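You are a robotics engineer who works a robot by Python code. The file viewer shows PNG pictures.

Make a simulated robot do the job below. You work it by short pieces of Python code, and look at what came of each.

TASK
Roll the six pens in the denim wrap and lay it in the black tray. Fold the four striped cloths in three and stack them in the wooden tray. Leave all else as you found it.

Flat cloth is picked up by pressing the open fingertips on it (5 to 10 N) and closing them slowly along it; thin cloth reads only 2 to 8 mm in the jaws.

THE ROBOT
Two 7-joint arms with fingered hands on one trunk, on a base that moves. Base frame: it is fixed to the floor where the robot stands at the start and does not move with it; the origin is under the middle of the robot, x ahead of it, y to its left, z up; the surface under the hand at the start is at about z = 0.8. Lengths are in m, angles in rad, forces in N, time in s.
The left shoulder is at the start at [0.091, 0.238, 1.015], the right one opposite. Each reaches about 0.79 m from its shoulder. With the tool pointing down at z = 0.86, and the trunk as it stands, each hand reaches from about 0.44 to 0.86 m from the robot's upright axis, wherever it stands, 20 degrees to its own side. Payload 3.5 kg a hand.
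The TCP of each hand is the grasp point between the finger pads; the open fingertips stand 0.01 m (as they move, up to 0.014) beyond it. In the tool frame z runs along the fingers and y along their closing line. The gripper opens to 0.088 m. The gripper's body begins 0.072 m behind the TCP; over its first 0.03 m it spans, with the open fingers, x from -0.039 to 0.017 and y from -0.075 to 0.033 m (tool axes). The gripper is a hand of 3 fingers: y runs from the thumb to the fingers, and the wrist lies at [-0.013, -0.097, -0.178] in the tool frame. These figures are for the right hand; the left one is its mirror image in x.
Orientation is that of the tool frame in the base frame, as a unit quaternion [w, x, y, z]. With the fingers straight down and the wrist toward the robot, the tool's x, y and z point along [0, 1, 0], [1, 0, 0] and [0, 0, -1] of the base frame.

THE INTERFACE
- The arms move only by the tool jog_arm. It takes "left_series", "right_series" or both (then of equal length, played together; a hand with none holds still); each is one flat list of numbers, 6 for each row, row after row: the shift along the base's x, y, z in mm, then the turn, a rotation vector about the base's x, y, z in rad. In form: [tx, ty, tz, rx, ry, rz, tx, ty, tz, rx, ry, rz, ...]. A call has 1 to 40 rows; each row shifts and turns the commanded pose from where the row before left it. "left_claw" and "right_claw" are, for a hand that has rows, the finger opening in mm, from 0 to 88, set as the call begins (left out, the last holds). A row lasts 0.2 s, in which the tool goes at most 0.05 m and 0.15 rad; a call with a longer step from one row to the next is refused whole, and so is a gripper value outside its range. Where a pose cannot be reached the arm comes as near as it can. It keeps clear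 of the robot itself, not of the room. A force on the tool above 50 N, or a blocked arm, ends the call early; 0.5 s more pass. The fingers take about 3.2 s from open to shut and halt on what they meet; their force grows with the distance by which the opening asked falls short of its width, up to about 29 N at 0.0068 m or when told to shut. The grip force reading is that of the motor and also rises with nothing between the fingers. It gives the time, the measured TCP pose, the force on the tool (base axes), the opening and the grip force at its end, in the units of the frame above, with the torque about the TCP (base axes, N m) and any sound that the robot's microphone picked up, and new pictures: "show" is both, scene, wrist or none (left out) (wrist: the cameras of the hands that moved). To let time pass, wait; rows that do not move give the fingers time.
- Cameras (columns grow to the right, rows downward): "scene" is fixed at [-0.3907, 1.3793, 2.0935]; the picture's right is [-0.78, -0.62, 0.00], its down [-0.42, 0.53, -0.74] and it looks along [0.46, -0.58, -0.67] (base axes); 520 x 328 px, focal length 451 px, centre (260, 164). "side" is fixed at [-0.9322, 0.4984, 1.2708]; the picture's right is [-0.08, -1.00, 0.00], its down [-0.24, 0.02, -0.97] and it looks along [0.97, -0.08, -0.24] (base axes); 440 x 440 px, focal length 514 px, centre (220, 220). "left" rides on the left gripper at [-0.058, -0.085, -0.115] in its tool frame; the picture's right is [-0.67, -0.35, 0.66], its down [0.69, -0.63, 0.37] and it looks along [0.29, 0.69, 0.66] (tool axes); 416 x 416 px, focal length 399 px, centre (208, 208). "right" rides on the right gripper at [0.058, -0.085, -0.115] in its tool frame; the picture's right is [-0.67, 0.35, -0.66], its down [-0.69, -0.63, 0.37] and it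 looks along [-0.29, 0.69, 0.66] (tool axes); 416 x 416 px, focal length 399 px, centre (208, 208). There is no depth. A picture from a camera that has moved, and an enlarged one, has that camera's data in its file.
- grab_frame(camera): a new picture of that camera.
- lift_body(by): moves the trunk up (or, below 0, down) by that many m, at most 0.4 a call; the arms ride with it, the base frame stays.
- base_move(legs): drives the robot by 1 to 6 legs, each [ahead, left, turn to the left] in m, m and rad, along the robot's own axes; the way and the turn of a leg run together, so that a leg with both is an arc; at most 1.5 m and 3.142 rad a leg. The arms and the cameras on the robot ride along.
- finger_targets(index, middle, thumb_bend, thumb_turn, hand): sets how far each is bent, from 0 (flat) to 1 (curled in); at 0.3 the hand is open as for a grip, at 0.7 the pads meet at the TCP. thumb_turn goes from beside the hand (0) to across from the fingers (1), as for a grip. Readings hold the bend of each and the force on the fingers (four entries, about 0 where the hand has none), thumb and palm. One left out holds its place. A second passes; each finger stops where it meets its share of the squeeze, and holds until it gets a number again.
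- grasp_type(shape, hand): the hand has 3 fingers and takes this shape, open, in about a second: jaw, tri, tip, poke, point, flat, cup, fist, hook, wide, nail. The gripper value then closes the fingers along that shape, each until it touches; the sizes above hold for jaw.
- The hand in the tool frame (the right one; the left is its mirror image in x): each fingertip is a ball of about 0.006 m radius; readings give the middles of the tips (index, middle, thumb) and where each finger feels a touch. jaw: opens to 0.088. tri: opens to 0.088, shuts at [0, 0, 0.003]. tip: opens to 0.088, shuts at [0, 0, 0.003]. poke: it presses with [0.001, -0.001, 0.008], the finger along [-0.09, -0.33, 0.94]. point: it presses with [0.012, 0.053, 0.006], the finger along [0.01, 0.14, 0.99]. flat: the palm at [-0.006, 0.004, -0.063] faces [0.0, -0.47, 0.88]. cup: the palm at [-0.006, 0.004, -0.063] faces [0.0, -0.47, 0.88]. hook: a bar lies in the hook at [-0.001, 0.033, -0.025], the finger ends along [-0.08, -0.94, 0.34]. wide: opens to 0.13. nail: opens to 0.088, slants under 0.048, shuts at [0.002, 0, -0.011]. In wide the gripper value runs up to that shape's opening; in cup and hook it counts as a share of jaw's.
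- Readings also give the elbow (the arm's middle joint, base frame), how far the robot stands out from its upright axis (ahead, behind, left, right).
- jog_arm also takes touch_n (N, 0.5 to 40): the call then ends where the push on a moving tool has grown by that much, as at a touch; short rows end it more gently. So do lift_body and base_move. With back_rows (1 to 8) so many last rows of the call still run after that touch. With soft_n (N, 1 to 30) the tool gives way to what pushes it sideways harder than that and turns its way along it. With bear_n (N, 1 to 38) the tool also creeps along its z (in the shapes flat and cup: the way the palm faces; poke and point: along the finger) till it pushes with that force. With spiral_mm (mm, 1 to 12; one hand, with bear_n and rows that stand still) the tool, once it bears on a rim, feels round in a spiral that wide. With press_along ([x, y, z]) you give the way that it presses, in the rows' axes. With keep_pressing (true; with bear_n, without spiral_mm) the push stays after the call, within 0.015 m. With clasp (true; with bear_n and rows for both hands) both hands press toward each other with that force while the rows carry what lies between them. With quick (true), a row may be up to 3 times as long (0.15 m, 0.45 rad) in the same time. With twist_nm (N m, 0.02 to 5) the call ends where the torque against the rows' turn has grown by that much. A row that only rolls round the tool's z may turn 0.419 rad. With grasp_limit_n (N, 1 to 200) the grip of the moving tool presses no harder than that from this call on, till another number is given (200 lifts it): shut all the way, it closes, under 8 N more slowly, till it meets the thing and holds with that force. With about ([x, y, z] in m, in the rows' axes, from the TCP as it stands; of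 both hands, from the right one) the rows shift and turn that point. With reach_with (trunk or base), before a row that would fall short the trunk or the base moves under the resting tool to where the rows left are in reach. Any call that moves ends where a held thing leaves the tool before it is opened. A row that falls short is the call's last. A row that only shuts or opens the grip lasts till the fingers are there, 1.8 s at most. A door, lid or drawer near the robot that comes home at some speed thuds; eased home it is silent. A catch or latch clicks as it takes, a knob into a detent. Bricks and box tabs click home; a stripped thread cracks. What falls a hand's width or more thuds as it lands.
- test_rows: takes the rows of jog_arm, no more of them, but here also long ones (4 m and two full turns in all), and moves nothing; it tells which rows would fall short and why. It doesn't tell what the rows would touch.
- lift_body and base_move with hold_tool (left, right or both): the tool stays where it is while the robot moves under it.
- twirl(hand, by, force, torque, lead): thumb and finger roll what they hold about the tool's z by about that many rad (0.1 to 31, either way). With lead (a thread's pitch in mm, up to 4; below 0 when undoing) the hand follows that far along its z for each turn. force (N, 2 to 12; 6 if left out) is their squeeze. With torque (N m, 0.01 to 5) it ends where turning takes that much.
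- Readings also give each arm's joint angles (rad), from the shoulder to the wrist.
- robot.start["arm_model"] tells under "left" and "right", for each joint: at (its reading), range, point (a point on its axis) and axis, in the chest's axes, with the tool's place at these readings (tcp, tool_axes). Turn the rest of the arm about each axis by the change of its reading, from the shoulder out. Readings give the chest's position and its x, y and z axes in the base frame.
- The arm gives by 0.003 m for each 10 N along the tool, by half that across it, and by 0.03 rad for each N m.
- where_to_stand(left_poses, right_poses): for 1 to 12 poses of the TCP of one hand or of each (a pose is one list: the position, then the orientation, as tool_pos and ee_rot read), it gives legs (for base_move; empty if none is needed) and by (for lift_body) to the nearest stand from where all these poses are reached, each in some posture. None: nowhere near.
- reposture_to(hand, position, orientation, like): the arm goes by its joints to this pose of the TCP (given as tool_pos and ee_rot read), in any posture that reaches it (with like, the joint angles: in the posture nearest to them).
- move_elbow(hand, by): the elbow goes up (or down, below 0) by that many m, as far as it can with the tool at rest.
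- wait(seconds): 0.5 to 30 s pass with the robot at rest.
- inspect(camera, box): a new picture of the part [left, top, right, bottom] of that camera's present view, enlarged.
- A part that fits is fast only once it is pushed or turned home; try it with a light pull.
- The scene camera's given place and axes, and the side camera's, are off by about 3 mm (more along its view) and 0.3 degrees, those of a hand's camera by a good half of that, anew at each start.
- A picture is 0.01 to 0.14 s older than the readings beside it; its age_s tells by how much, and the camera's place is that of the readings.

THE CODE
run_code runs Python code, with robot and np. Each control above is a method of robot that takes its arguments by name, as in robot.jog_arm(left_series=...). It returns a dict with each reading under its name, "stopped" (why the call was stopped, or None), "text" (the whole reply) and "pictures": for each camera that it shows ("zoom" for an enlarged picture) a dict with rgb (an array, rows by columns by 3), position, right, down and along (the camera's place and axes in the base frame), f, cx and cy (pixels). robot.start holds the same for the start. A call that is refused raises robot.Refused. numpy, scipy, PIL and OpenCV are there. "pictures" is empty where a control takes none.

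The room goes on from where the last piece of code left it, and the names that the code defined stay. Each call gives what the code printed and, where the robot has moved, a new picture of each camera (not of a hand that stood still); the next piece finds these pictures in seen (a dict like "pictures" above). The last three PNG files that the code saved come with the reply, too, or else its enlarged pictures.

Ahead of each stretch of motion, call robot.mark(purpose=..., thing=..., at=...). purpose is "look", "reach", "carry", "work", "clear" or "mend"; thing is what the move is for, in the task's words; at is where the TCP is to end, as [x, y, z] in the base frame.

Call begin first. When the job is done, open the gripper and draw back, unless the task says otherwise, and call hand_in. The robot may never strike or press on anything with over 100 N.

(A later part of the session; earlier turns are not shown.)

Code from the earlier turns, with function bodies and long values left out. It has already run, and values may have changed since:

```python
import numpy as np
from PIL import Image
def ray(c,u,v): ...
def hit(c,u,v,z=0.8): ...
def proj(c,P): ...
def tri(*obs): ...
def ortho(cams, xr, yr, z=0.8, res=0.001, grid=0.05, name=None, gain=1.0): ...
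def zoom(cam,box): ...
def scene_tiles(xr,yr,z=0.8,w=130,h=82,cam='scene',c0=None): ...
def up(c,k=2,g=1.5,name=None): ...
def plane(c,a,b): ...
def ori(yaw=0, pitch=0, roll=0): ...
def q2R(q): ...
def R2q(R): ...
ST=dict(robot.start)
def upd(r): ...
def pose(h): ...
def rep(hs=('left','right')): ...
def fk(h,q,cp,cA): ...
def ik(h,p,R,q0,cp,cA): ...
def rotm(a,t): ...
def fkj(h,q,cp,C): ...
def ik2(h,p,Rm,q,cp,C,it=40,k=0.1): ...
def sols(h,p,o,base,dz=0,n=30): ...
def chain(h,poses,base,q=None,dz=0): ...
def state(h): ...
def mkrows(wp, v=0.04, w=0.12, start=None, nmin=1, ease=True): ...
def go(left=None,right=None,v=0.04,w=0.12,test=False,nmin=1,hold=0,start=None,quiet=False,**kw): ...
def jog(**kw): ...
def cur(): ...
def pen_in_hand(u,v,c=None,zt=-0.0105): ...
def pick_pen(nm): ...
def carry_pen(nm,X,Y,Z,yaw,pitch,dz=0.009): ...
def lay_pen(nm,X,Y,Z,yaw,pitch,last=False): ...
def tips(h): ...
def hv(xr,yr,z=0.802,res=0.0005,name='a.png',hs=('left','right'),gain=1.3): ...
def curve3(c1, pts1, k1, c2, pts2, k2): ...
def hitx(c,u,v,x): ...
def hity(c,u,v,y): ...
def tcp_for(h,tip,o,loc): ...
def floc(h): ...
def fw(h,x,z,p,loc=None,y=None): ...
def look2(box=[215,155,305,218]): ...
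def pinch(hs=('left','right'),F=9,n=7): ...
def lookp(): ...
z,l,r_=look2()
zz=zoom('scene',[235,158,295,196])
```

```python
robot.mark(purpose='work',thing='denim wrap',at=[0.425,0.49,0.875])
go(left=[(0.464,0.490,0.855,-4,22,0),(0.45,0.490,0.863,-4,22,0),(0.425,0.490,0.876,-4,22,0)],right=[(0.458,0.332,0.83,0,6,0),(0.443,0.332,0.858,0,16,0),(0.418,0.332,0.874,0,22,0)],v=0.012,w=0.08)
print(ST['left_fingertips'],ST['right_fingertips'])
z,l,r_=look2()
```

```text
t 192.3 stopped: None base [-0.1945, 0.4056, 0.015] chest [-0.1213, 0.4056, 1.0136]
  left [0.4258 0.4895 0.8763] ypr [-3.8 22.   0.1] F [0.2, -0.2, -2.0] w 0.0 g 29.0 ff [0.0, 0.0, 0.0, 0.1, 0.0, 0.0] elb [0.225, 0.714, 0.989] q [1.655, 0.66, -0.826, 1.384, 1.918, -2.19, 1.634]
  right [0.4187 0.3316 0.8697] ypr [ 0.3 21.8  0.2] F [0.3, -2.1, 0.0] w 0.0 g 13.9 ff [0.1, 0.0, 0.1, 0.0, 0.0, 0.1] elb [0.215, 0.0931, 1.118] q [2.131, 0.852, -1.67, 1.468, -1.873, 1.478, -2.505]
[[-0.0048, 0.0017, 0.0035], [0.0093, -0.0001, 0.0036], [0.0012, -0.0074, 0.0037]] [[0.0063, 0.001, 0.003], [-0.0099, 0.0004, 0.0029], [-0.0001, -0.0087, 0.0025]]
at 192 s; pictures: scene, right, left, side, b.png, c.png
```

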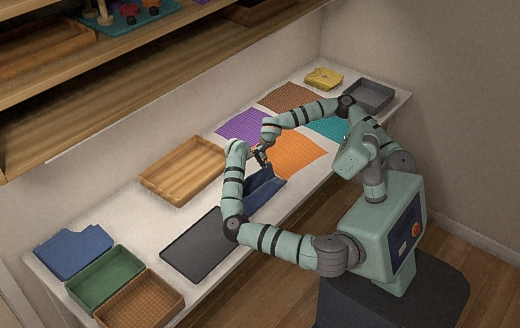

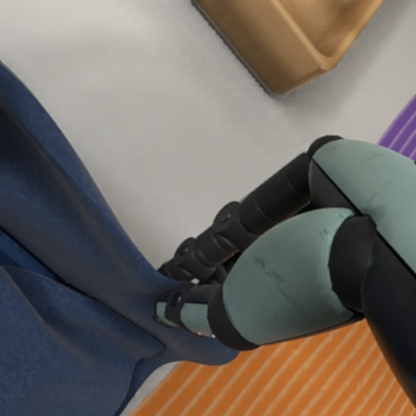

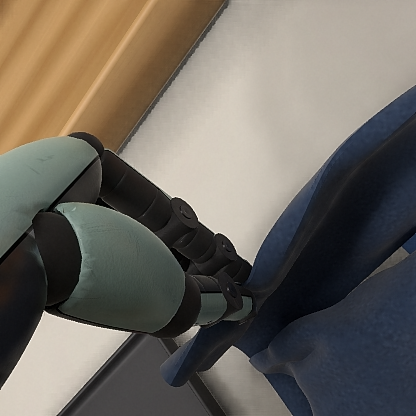

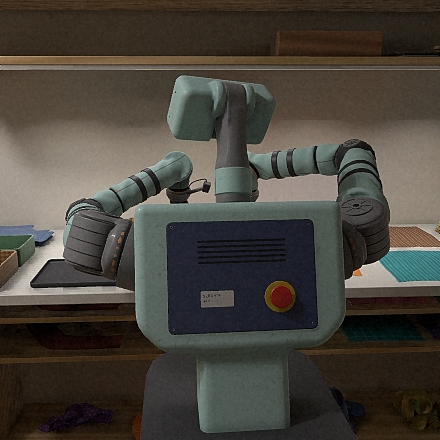

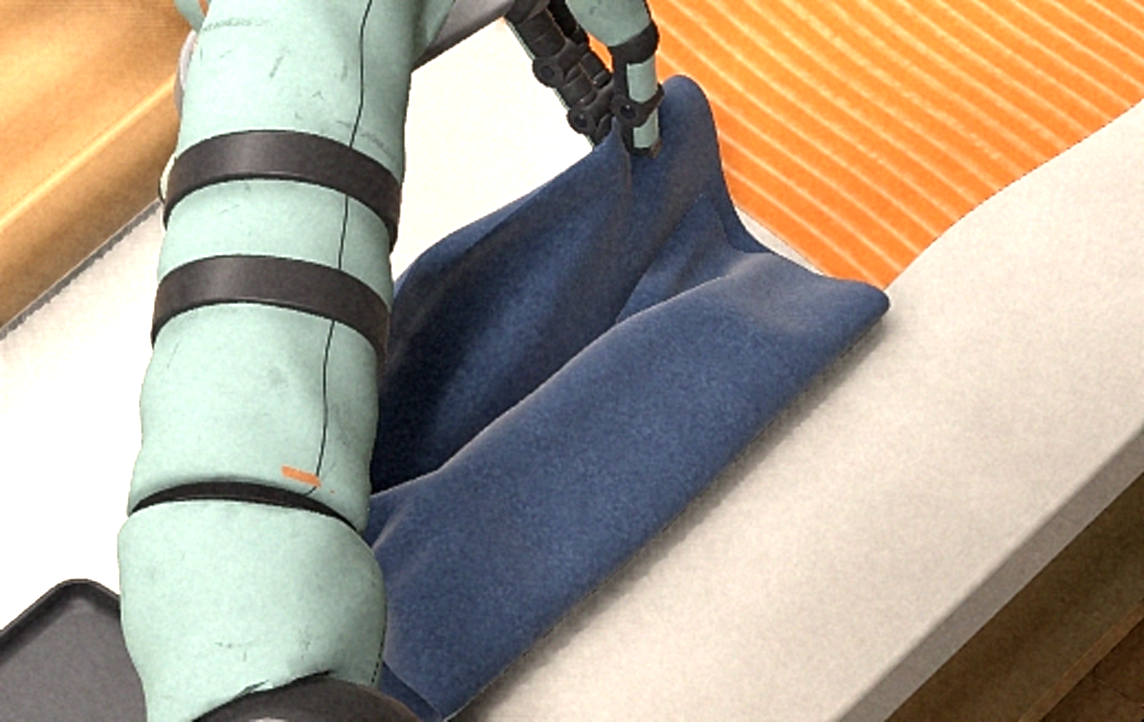

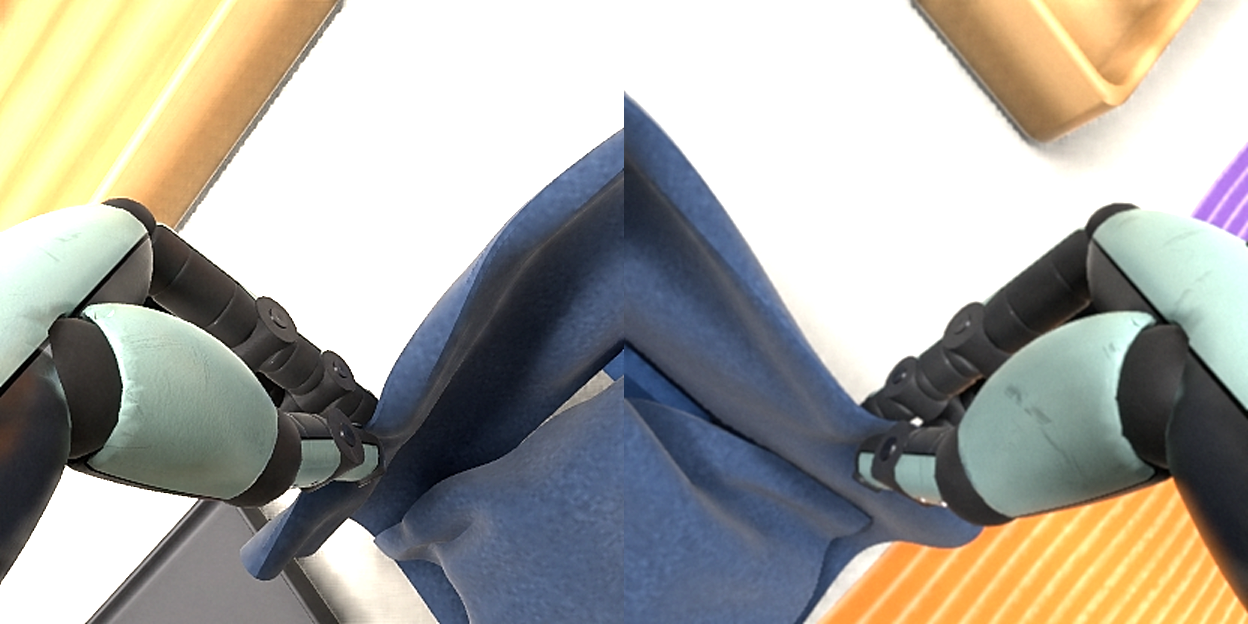

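```python
robot.mark(purpose='work',thing='denim wrap',at=[0.31,0.497,0.828])
go(left=[(0.392,0.495,0.877,-4,14,0),(0.352,0.497,0.868,-4,5,0),(0.322,0.498,0.848,-4,-3,0),(0.312,0.498,0.830,-4,-6,0)],right=[(0.385,0.327,0.875,0,14,0),(0.345,0.326,0.867,0,5,0),(0.315,0.327,0.848,0,-3,0),(0.305,0.327,0.830,0,-6,0)],v=0.012,w=0.08)
print(ST['left_fingertips'],ST['right_fingertips'])
z,l,r_=look2()
```

```text
t 195.6 stopped: None base [-0.1945, 0.4056, 0.015] chest [-0.1225, 0.4058, 1.0143]
  left [0.3112 0.4983 0.831 ] ypr [-4.  -5.8 -0.4] F [0.5, -3.6, -0.7] w 0.0 g 29.1 ff [0.0, 0.0, 0.1, 0.1, 0.0, 0.1] elb [0.178, 0.7989, 0.934] q [1.349, 0.887, -0.911, 2.311, 1.415, -2.152, 2.131]
  right [0.3047 0.3276 0.831 ] ypr [-0.2 -5.9 -0.1] F [-0.5, 2.5, -3.2] w 0.0 g 14.5 ff [0.0, 0.0, 0.0, 0.0, 0.0, 0.0] elb [0.198, 0.06, 1.132] q [2.18, 0.979, -1.822, 2.332, -2.719, 1.583, -1.588]
[[-0.0048, 0.0017, 0.0035], [0.0093, -0.0001, 0.0036], [0.0007, -0.0074, 0.0042]] [[0.0063, 0.001, 0.003], [-0.0099, 0.0004, 0.0029], [-0.0001, -0.0087, 0.0025]]
at 196 s; pictures: scene, right, left, side, b.png, c.png
```

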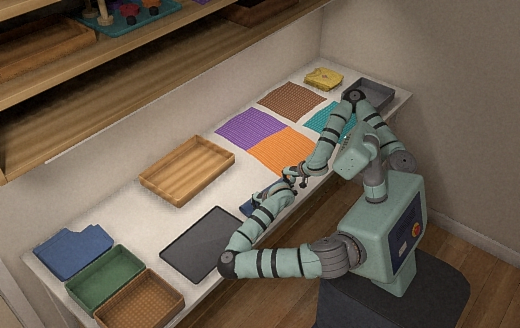

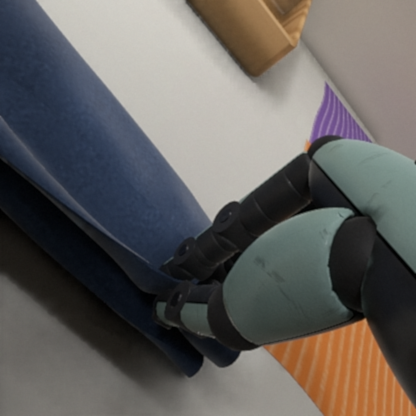

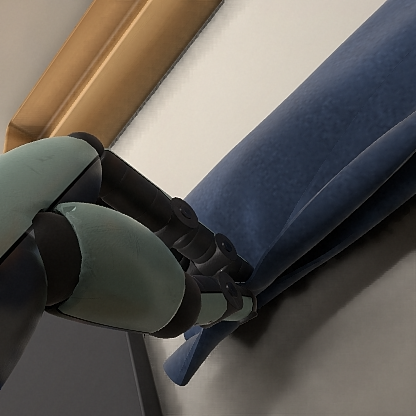

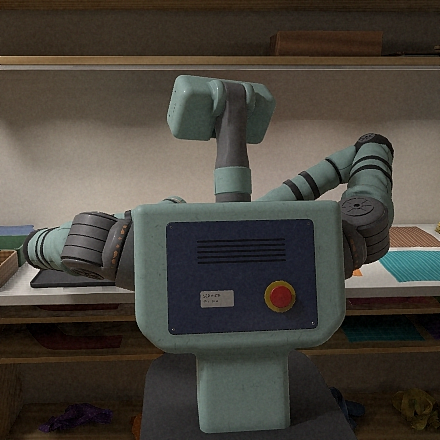

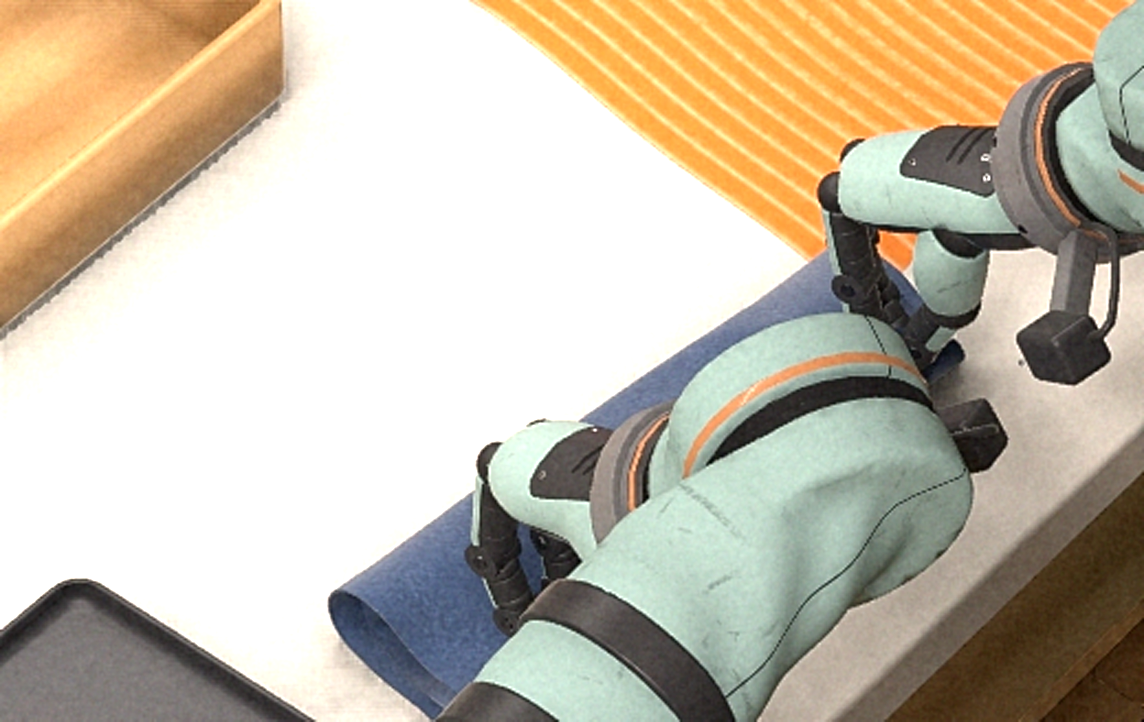

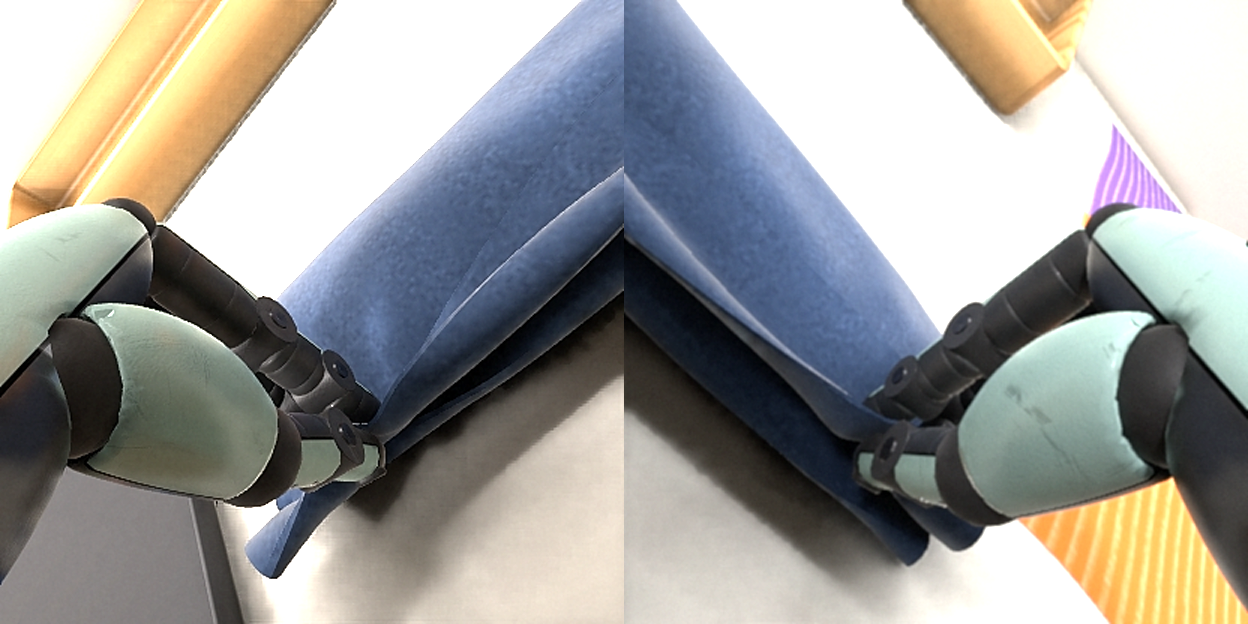

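```python
hv((0.25,0.45),(0.26,0.56),z=0.805,gain=2.2)
print(l['position'],r_['position'])
for uv in [(330,600),(335,625),(360,660),(345,590),(400,630),(430,670)]: print(hity(z,uv[0]/2.2,uv[1]/2.2,0.535).round(4))
# tangent rays in the x-z plane
def tan_xz(c,u,v,k=1.5):
    d=ray(c,u/k,v/k);p=np.array(c['position']);return [(p+d*(zz-p[2])/d[2]).round(4).tolist() for zz in (0.805,0.815,0.83)]
print('L front',tan_xz(l,450,130));print('L rear',tan_xz(l,560,342));print('R front',tan_xz(r_,170,150));print('R rear',tan_xz(r_,100,392))
print('scene front',tan_xz(z,640,378,2.2))
```

```text
[0.2102 0.4478 0.9376] [0.2098 0.3853 0.9373]
[0.3841 0.535  0.8271]
[0.3824 0.535  0.816 ]
[0.372 0.535 0.806]
[0.3773 0.535  0.8367]
[0.3539 0.535  0.8335]
[0.3415 0.535  0.8227]
L front [[0.3967, 0.4169, 0.805], [0.3826, 0.4192, 0.815], [0.3615, 0.4227, 0.83]]
L rear [[0.3012, 0.4467, 0.805], [0.2943, 0.4467, 0.815], [0.284, 0.4469, 0.83]]
R front [[0.3878, 0.3969, 0.805], [0.3743, 0.3961, 0.815], [0.3542, 0.3947, 0.83]]
R rear [[0.2964, 0.364, 0.805], [0.2899, 0.3656, 0.815], [0.2801, 0.368, 0.83]]
scene front [[0.3806, 0.3736, 0.805], [0.3746, 0.3814, 0.815], [0.3656, 0.3931, 0.83]]
at 196 s; pictures: a.png
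```

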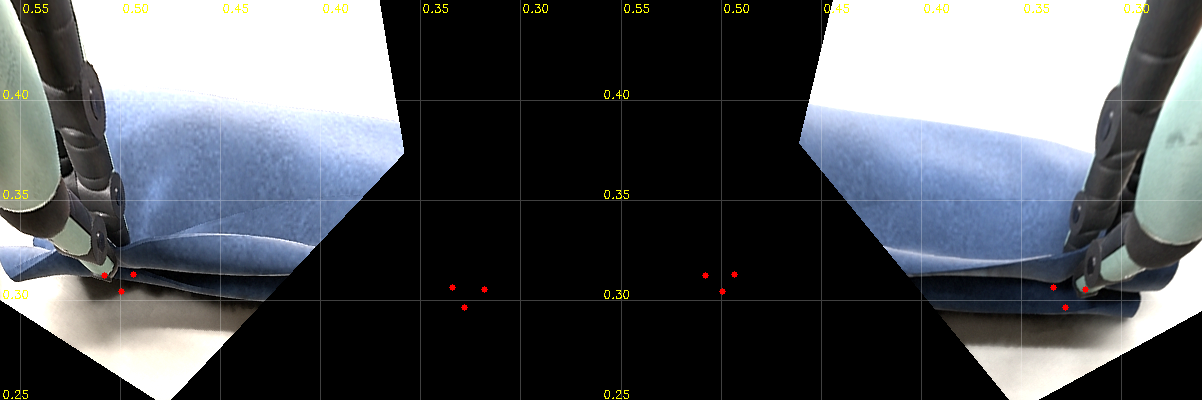

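```python
robot.mark(purpose='work',thing='denim wrap',at=[0.352,0.497,0.918])
go(left=[(0.335,0.497,0.868,-4,6,0),(0.357,0.497,0.902,-4,18,0),(0.356,0.497,0.916,-4,22,0)],right=[(0.327,0.327,0.866,0,6,0),(0.347,0.327,0.899,0,18,0),(0.346,0.327,0.913,0,22,0)],v=0.012,w=0.08)
print(ST['left_fingertips'],ST['right_fingertips'])
z,l,r_=look2()
hv((0.25,0.45),(0.26,0.56),z=0.808,gain=2.2)
```

```text
t 197.9 stopped: None base [-0.1945, 0.4056, 0.015] chest [-0.122, 0.4055, 1.0143]
  left [0.3561 0.4967 0.9148] ypr [-4.2 21.9  0.2] F [-0.3, -3.5, -2.5] w 0.0 g 29.5 ff [0.1, 0.0, 0.0, 0.0, 0.1, 0.1] elb [0.212, 0.756, 1.024] q [1.719, 0.838, -0.894, 1.717, 2.166, -2.25, 1.901]
  right [0.3456 0.3261 0.9116] ypr [-0.1 21.8  0.1] F [-0.1, 1.8, -1.1] w 0.0 g 13.3 ff [0.1, 0.0, 0.0, 0.1, 0.1, 0.1] elb [0.187, 0.059, 1.154] q [2.25, 1.005, -1.655, 1.794, -1.869, 1.552, -2.344]
[[-0.0061, 0.0011, 0.0031], [0.0093, -0.0001, 0.0036], [0.0004, -0.0072, 0.0044]] [[0.0059, 0.002, 0.0033], [-0.0099, 0.0004, 0.0029], [-0.0001, -0.0087, 0.0025]]
at 200 s; pictures: scene, right, left, side, b.png, c.png, a.png
```

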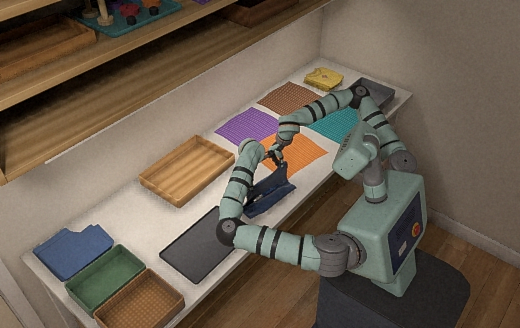

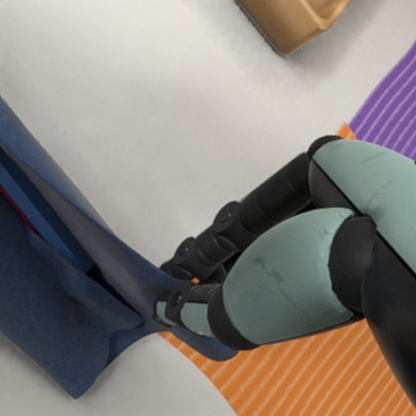

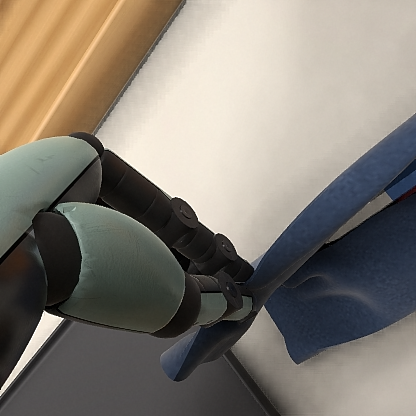

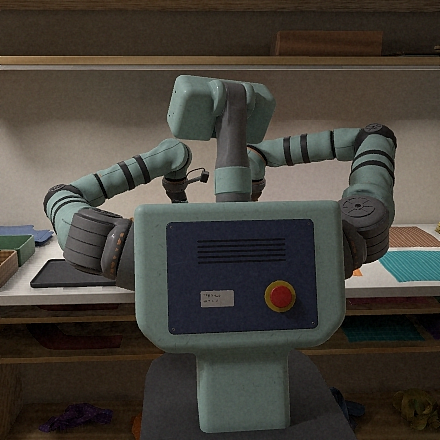

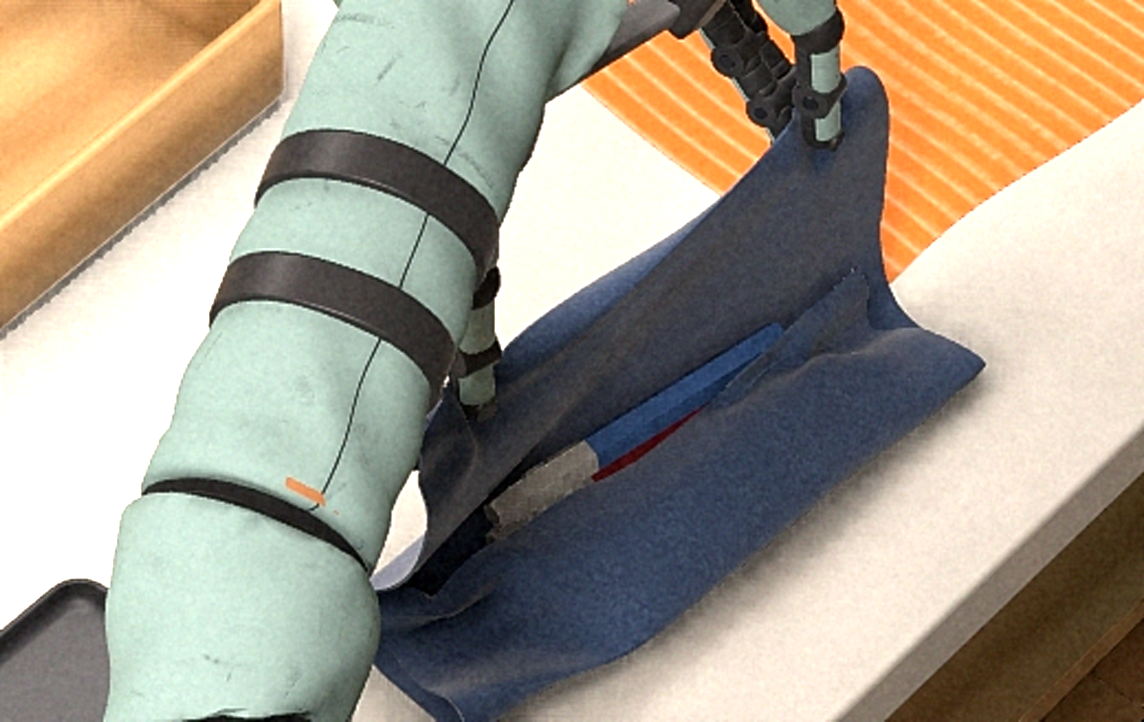

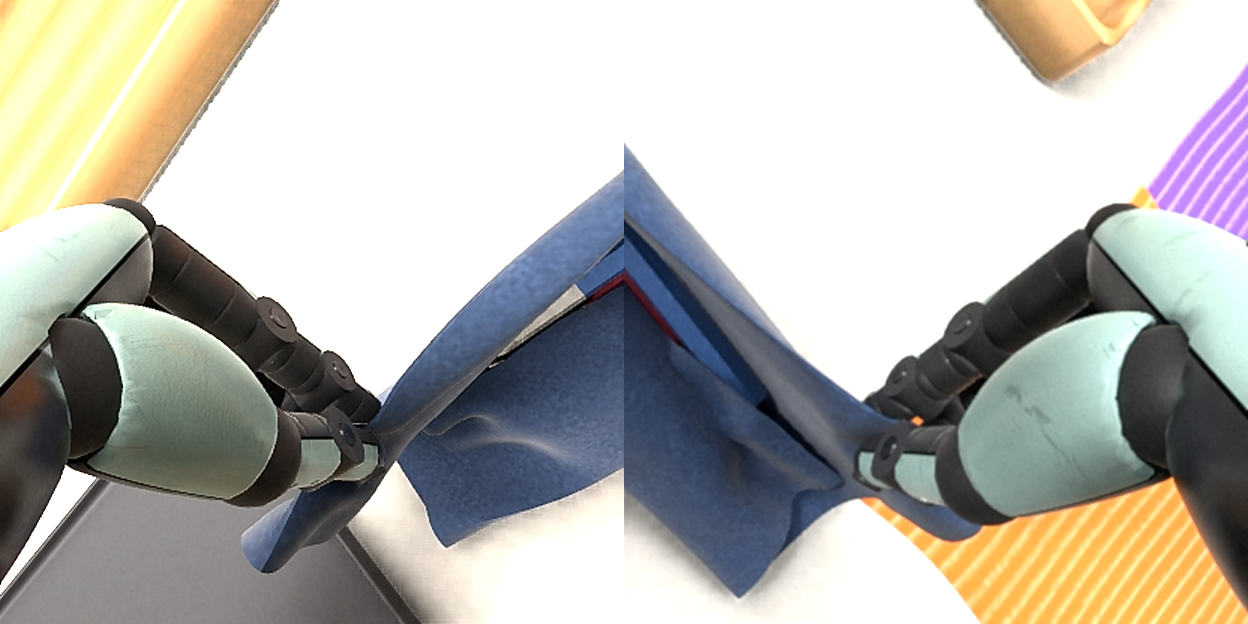

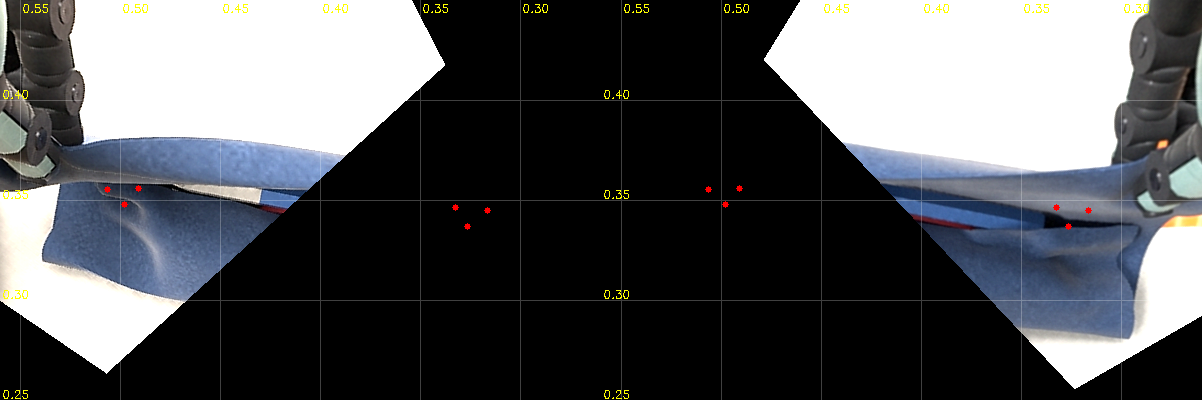

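```python
robot.mark(purpose='mend',thing='denim wrap',at=[0.495,0.497,0.82])
go(left=[(0.40,0.496,0.895,-4,16,0),(0.45,0.496,0.858,-4,8,0),(0.482,0.496,0.832,-4,2,0),(0.497,0.496,0.822,-4,0,0)],right=[(0.392,0.327,0.893,0,16,0),(0.444,0.327,0.858,0,8,0),(0.478,0.327,0.832,0,2,0),(0.494,0.327,0.822,0,0,0)],v=0.015,w=0.08)
z=zoom('scene',[215,155,305,218]);up(z,2.2,1.7,'b.png')
T=scene_tiles((0.28,0.58),(0.26,0.57),w=87,h=55)
ortho(T,(0.26,0.60),(0.24,0.60),z=0.81,res=0.0005,gain=1.5,name='a.png');
```

```text
t 204.0 stopped: None base [-0.1945, 0.4056, 0.015] chest [-0.1213, 0.4056, 1.0137]
  left [0.4977 0.4962 0.8217] ypr [-3.9 -0.  -0.2] F [-2.5, -2.4, -0.7] w 0.0 g 29.5 ff [0.1, 0.1, 0.0, 0.1, 0.1, 0.0] elb [0.211, 0.722, 0.928] q [1.452, 0.62, -0.763, 1.429, 1.229, -1.724, 1.353]
  right [0.4943 0.3276 0.8223] ypr [ 0.2  0.5 -0.3] F [-0.5, -1.5, 0.7] w 0.0 g 14.2 ff [0.0, 0.0, 0.1, 0.1, 0.0, 0.0] elb [0.225, 0.096, 1.085] q [2.026, 0.812, -1.724, 1.464, -2.257, 1.171, -2.157]
at 204 s; pictures: scene, right, left, side, b.png, a.png
```

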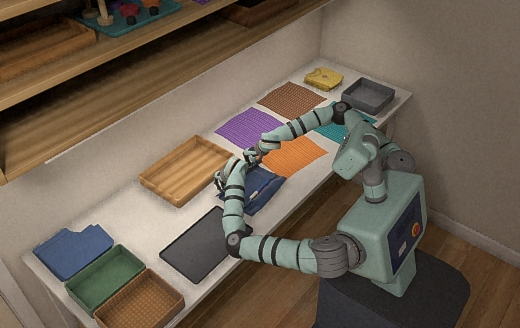

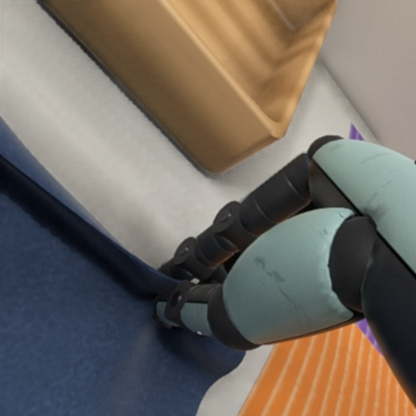

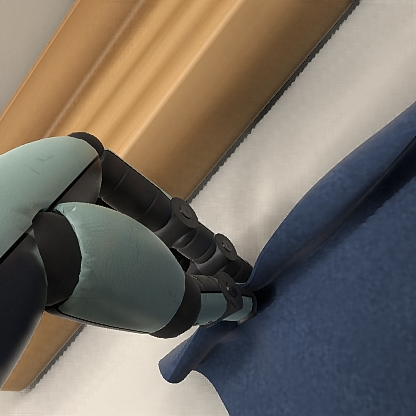

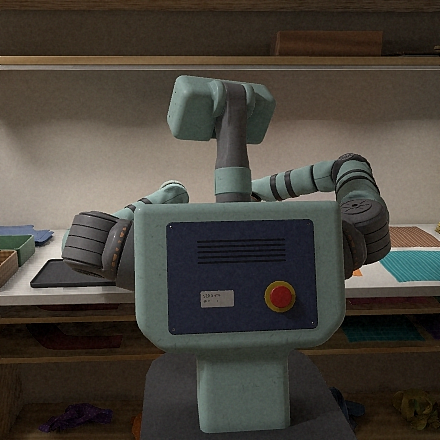

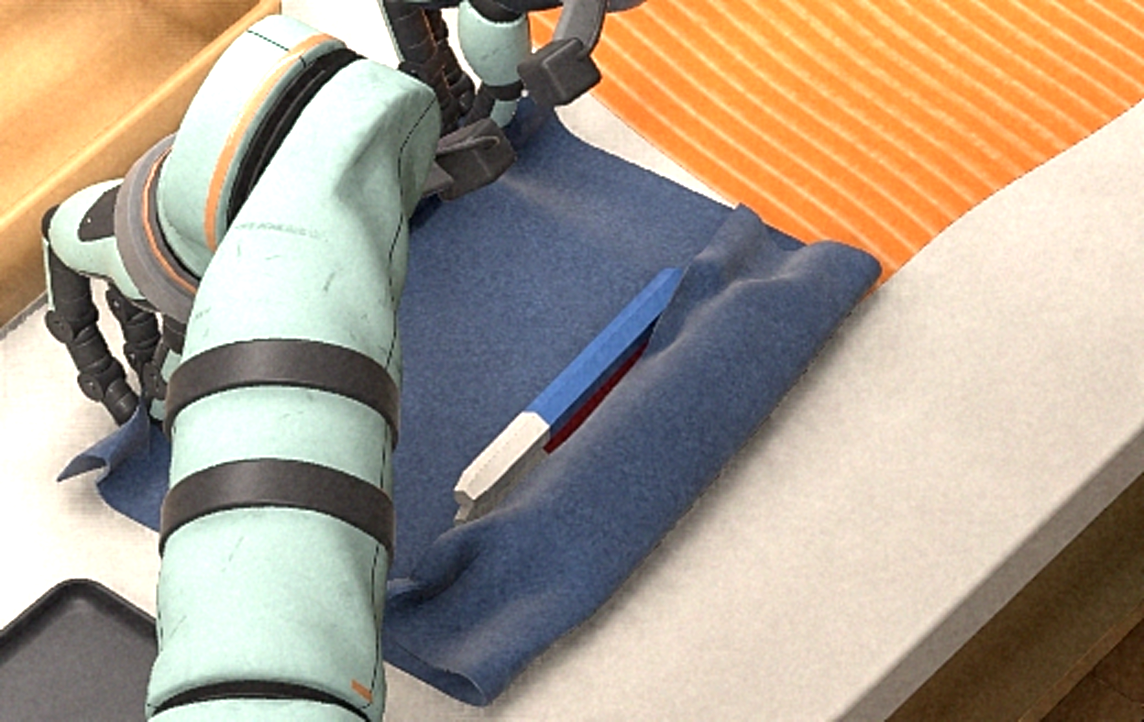

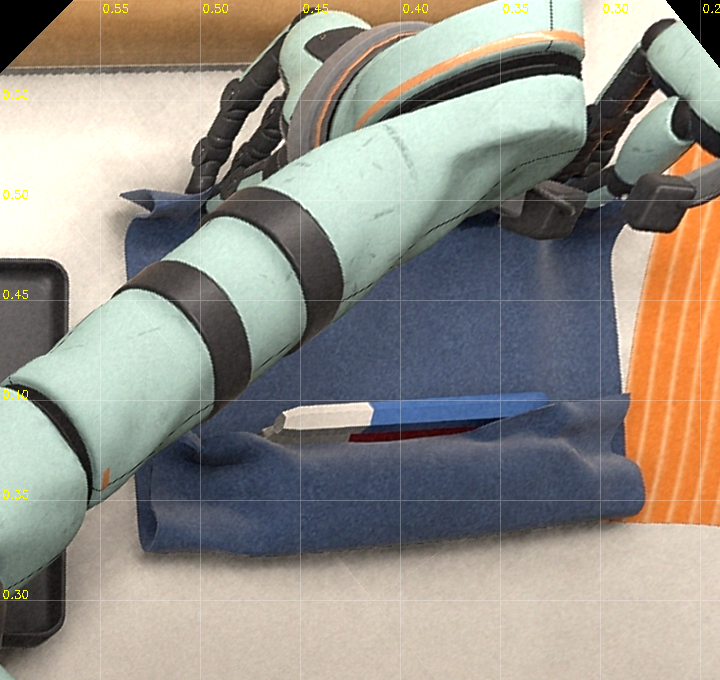

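```python
jog(left_series=[0]*6*4,right_series=[0]*6*4,left_claw=30,right_claw=30)
robot.mark(purpose='mend',thing='denim wrap, inner edge',at=[0.42,0.49,0.85])
go(left=[(0.497,0.496,0.856,-2,8,0),(0.45,0.494,0.862,2,28,0),(0.415,0.492,0.85,3,38,0)],right=[(0.494,0.325,0.856,0,8,0),(0.455,0.318,0.862,2,28,0),(0.425,0.315,0.85,3,38,0)],v=0.025,w=0.1)
z,l,r_=look2()
hv((0.28,0.54),(0.26,0.56),z=0.81,gain=1.8)
print(l['position'],r_['position'])
```

```text
t 206.1 stopped: None base [-0.1945, 0.4056, 0.015] chest [-0.1213, 0.4056, 1.0137]
  left [0.4975 0.4964 0.822 ] ypr [-4.  -0.1 -0.1] F [-1.3, -0.2, -0.8] w 0.03 g 0.0 ff [0.0, 0.0, 0.0, 0.0, 0.1, 0.0] elb [0.211, 0.722, 0.928] q [1.452, 0.621, -0.763, 1.431, 1.229, -1.724, 1.353]
  right [0.4943 0.3274 0.8225] ypr [ 0.2  0.4 -0.2] F [-0.3, -2.2, 0.0] w 0.0307 g 0.0 ff [0.1, 0.0, 0.0, 0.0, 0.0, 0.0] elb [0.225, 0.096, 1.085] q [2.026, 0.812, -1.724, 1.466, -2.258, 1.171, -2.157]
t 208.2 stopped: None base [-0.1945, 0.4056, 0.015] chest [-0.1211, 0.4055, 1.0137]
  left [0.4152 0.4921 0.8502] ypr [ 3.1 37.9  0.3] F [0.0, -1.7, 0.2] w 0.03 g 0.1 ff [0.0, 0.0, 0.0, 0.0, 0.1, 0.0] elb [0.23, 0.687, 0.984] q [1.67, 0.571, -0.845, 1.127, 2.159, -2.367, 1.749]
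  right [0.4257 0.3144 0.8505] ypr [ 2.9 37.7  0.1] F [-0.2, -1.4, -0.8] w 0.0307 g 0.0 ff [0.1, 0.1, 0.1, 0.0, 0.0, 0.0] elb [0.23, 0.125, 1.094] q [2.077, 0.723, -1.717, 1.11, -1.677, 1.679, -2.936]
[0.4211 0.4335 0.9933] [0.4274 0.3715 0.9942]
at 208 s; pictures: scene, right, left, side, b.png, c.png, a.png
```

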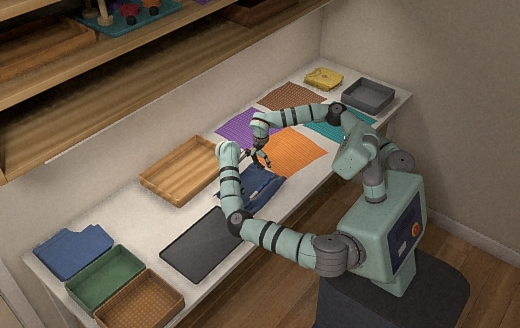

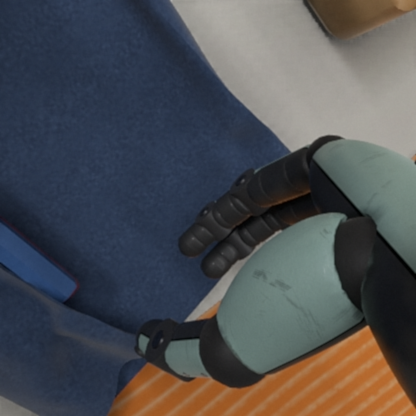

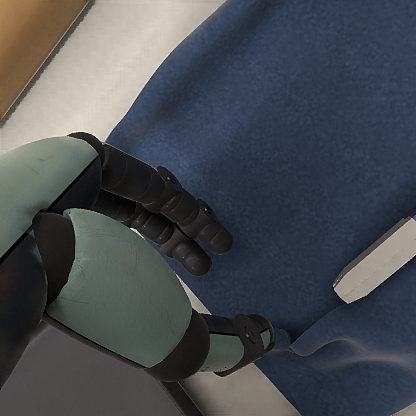

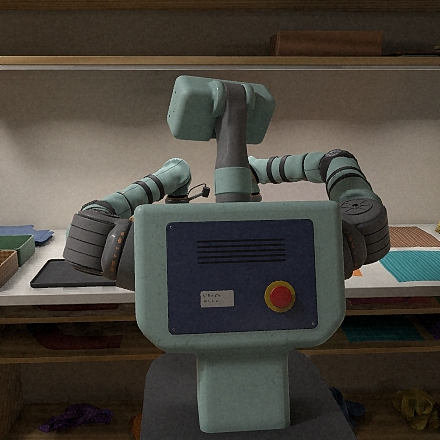

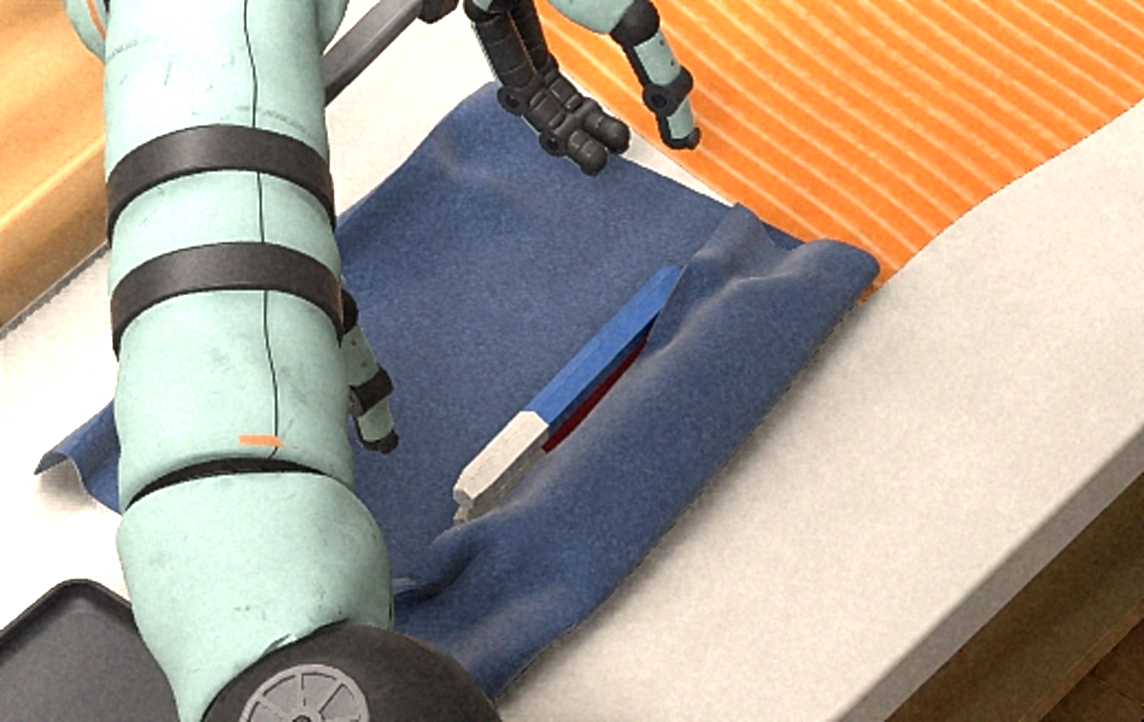

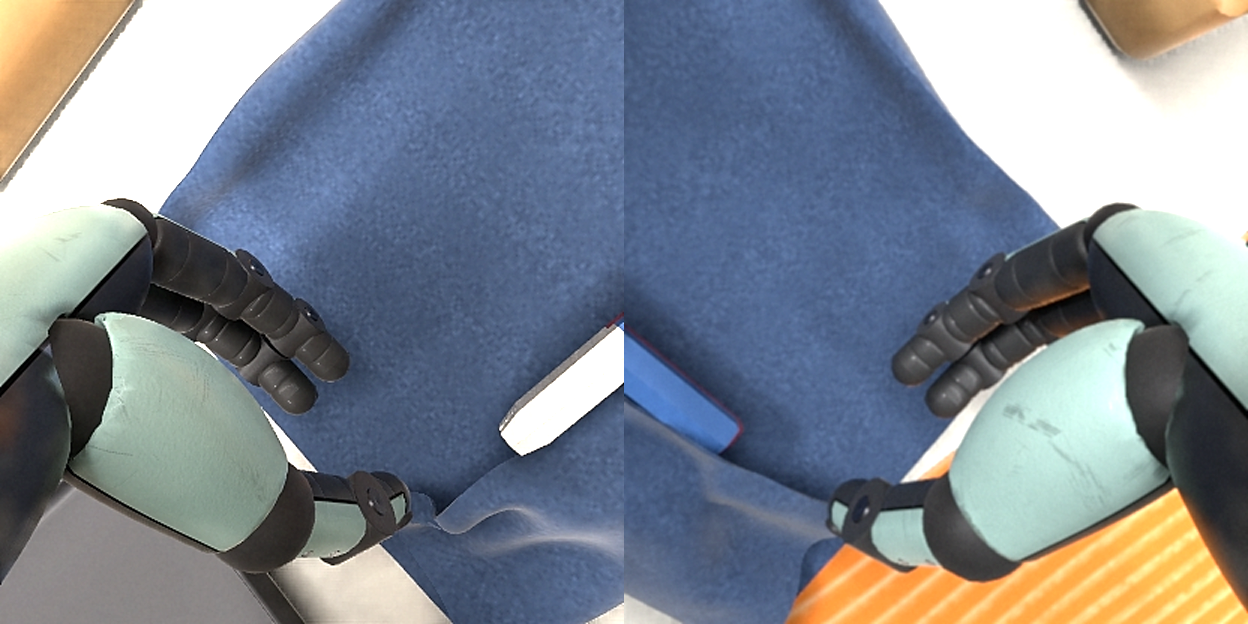

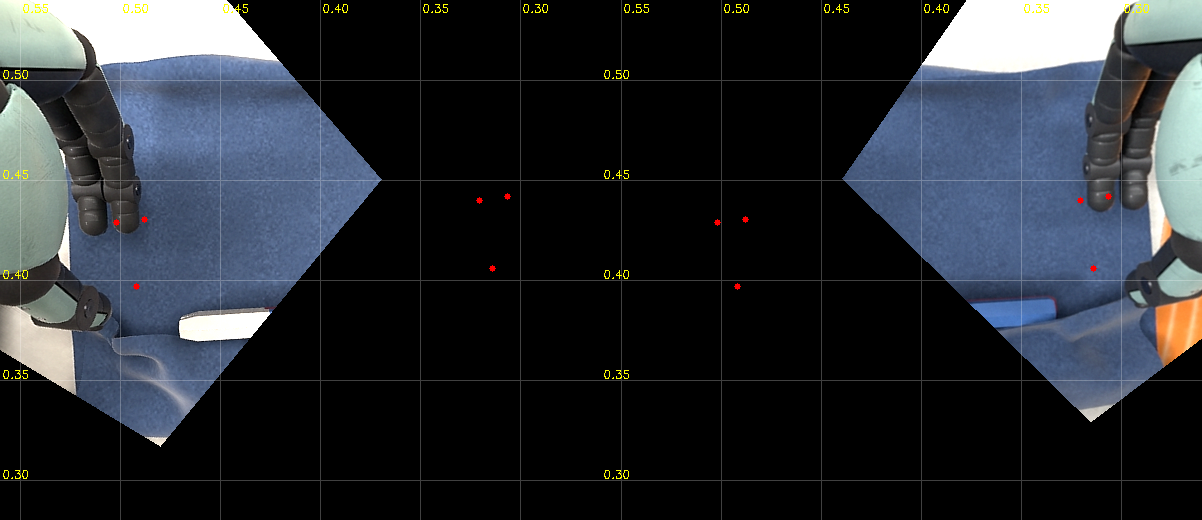

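```python
zl=zoom('left',[250,250,416,416]);zr=zoom('right',[0,220,196,416]);zc=zoom('scene',[240,168,290,218])
Image.fromarray(np.hstack([up(zl,1.5,2.2),up(zr,1.5,2.2)])).save('c.png');up(zc,3,2.0,'b.png');print(zc['rgb'].shape)
```

```text
(328, 520, 3)
at 208 s; pictures: c.png, b.png
```

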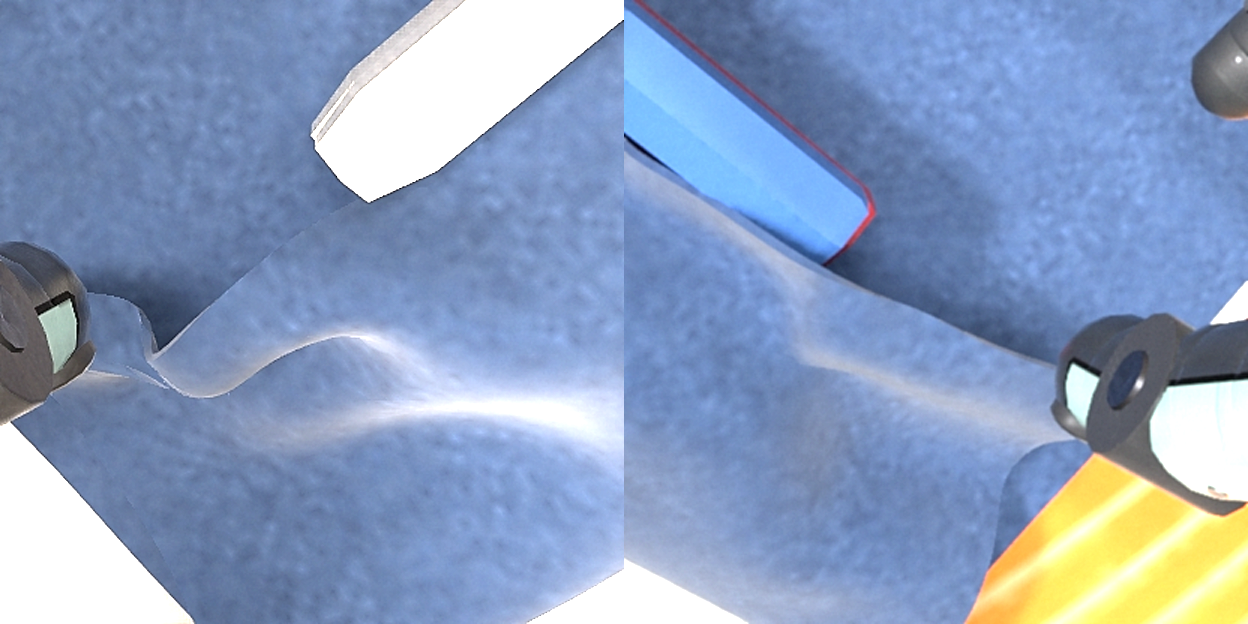

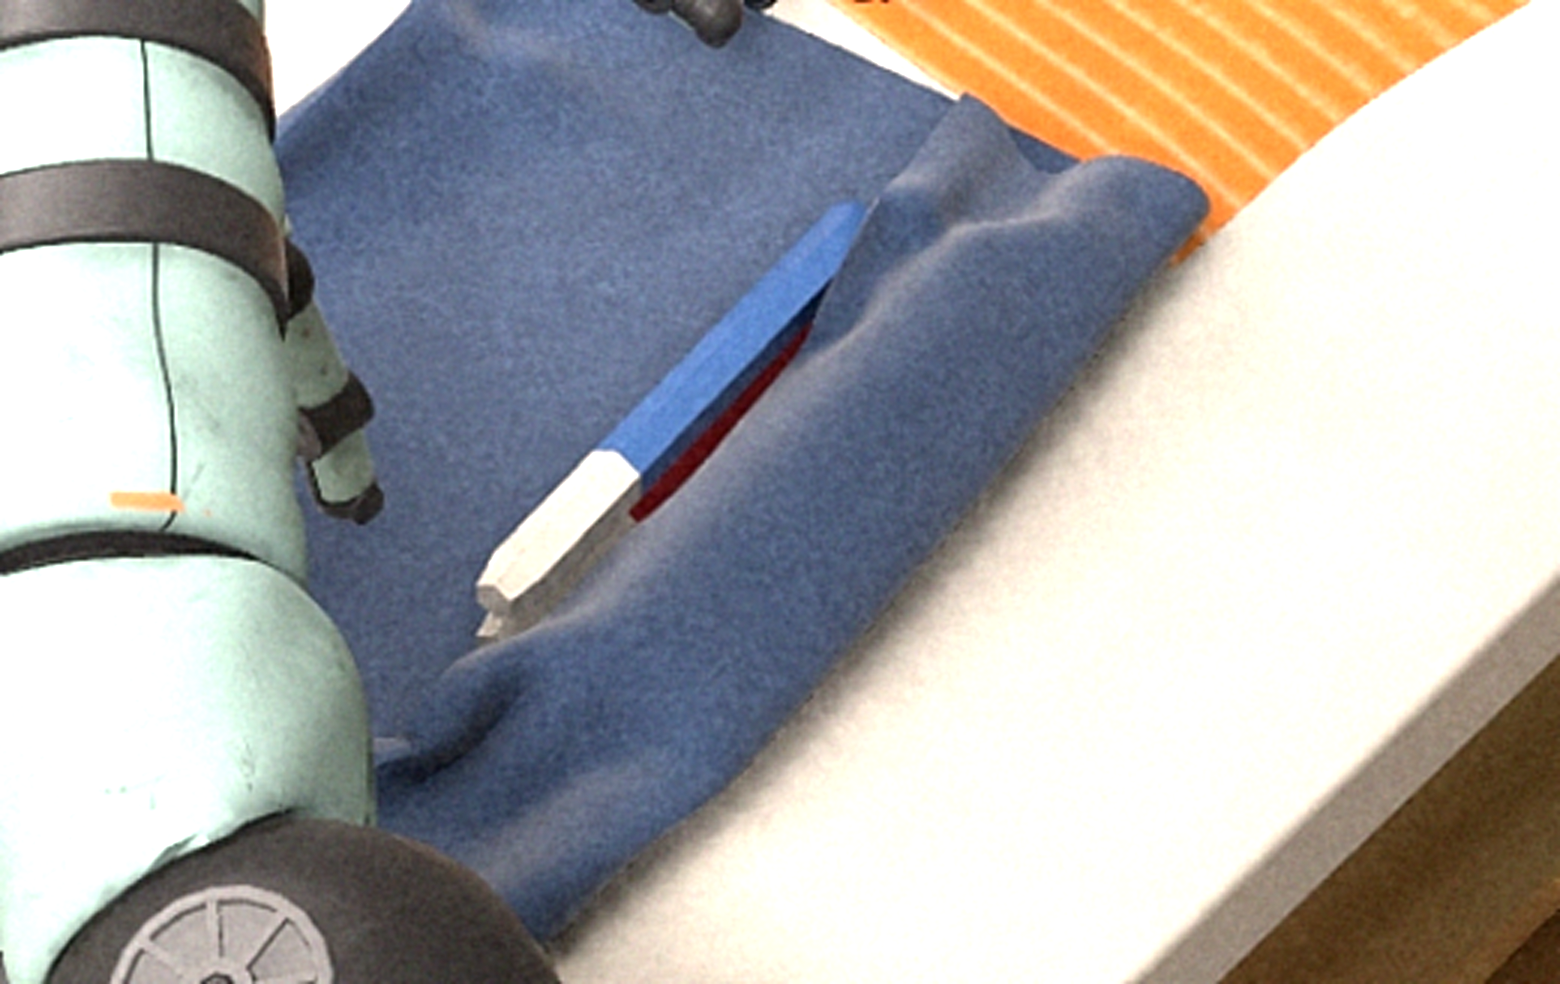

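```python
def T2(c1,a,k1,c2,b,k2): 
    P,e=tri((c1,a[0]/k1,a[1]/k1),(c2,b[0]/k2,b[1]/k2));return P.round(4),round(e[0],4)
print('blue cap end',T2(zl,(345,170),1.5,zc,(493,595),3))
print('blue butt',T2(zr,(225,228),1.5,zc,(852,212),3))
print('red cap end',hit(zc,488/3,628/3,0.808).round(4))
e_r=[(808,330),(835,275),(870,210),(900,175),(935,128),(962,95)]
print('edge R',curve3(zr,[(10,150),(110,210),(210,268),(320,322),(425,362)],1.5,zc,e_r,3))
print('corner R',hity(zc,962/3,95/3,0.29).round(4))
e_l=[(375,765),(400,740),(440,680),(470,655),(520,632),(600,580)]
print('ridge L',curve3(zl,[(200,392),(270,358),(345,333)],1.5,zc,[(375,790),(430,765),(480,715),(520,680)],3))
print('edge L',curve3(zl,[(160,350),(220,295),(290,240),(350,205)],1.5,zc,e_l,3))
print('rear',[hit(zc,u/3,v/3,0.805).round(4) for u,v in [(555,935),(740,775),(900,580),(1100,345),(1205,220)]])
print('rear hand',hit(zl,580/1.5,590/1.5,0.812).round(4),hit(zr,60/1.5,590/1.5,0.812).round(4))
```

```text
blue cap end (array([0.3807, 0.468 , 0.8241]), 0.0018)
blue butt (array([0.3913, 0.339 , 0.8248]), 0.0022)
red cap end [0.3868 0.4653 0.808 ]
edge R [[0.3808 0.3627 0.8285 0.0459]
 [0.3839 0.3497 0.831  0.0763]
 [0.3866 0.336  0.831  0.273 ]
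 [0.3902 0.3204 0.829  0.1711]
 [0.3946 0.3046 0.825  0.2316]]
corner R [0.4025 0.29   0.8137]
ridge L [[0.367  0.4987 0.818  0.0109]
 [0.3663 0.4886 0.82   0.2636]
 [0.3642 0.4796 0.821  3.4397]]
edge L [[0.375  0.4971 0.8235 0.1446]
 [0.376  0.4873 0.823  0.1236]
 [0.3757 0.4775 0.8205 0.2059]
 [0.3746 0.4699 0.819  0.0876]]
rear [array([0.3276, 0.517 , 0.805 ]), array([0.3254, 0.4627, 0.805 ]), array([0.3327, 0.4019, 0.805 ]), array([0.3409, 0.3241, 0.805 ]), array([0.3456, 0.2811, 0.805 ])]
rear hand [0.3231 0.4807 0.812 ] [0.3375 0.3135 0.812 ]
at 208 s; pictures: none, as the robot has not moved
```

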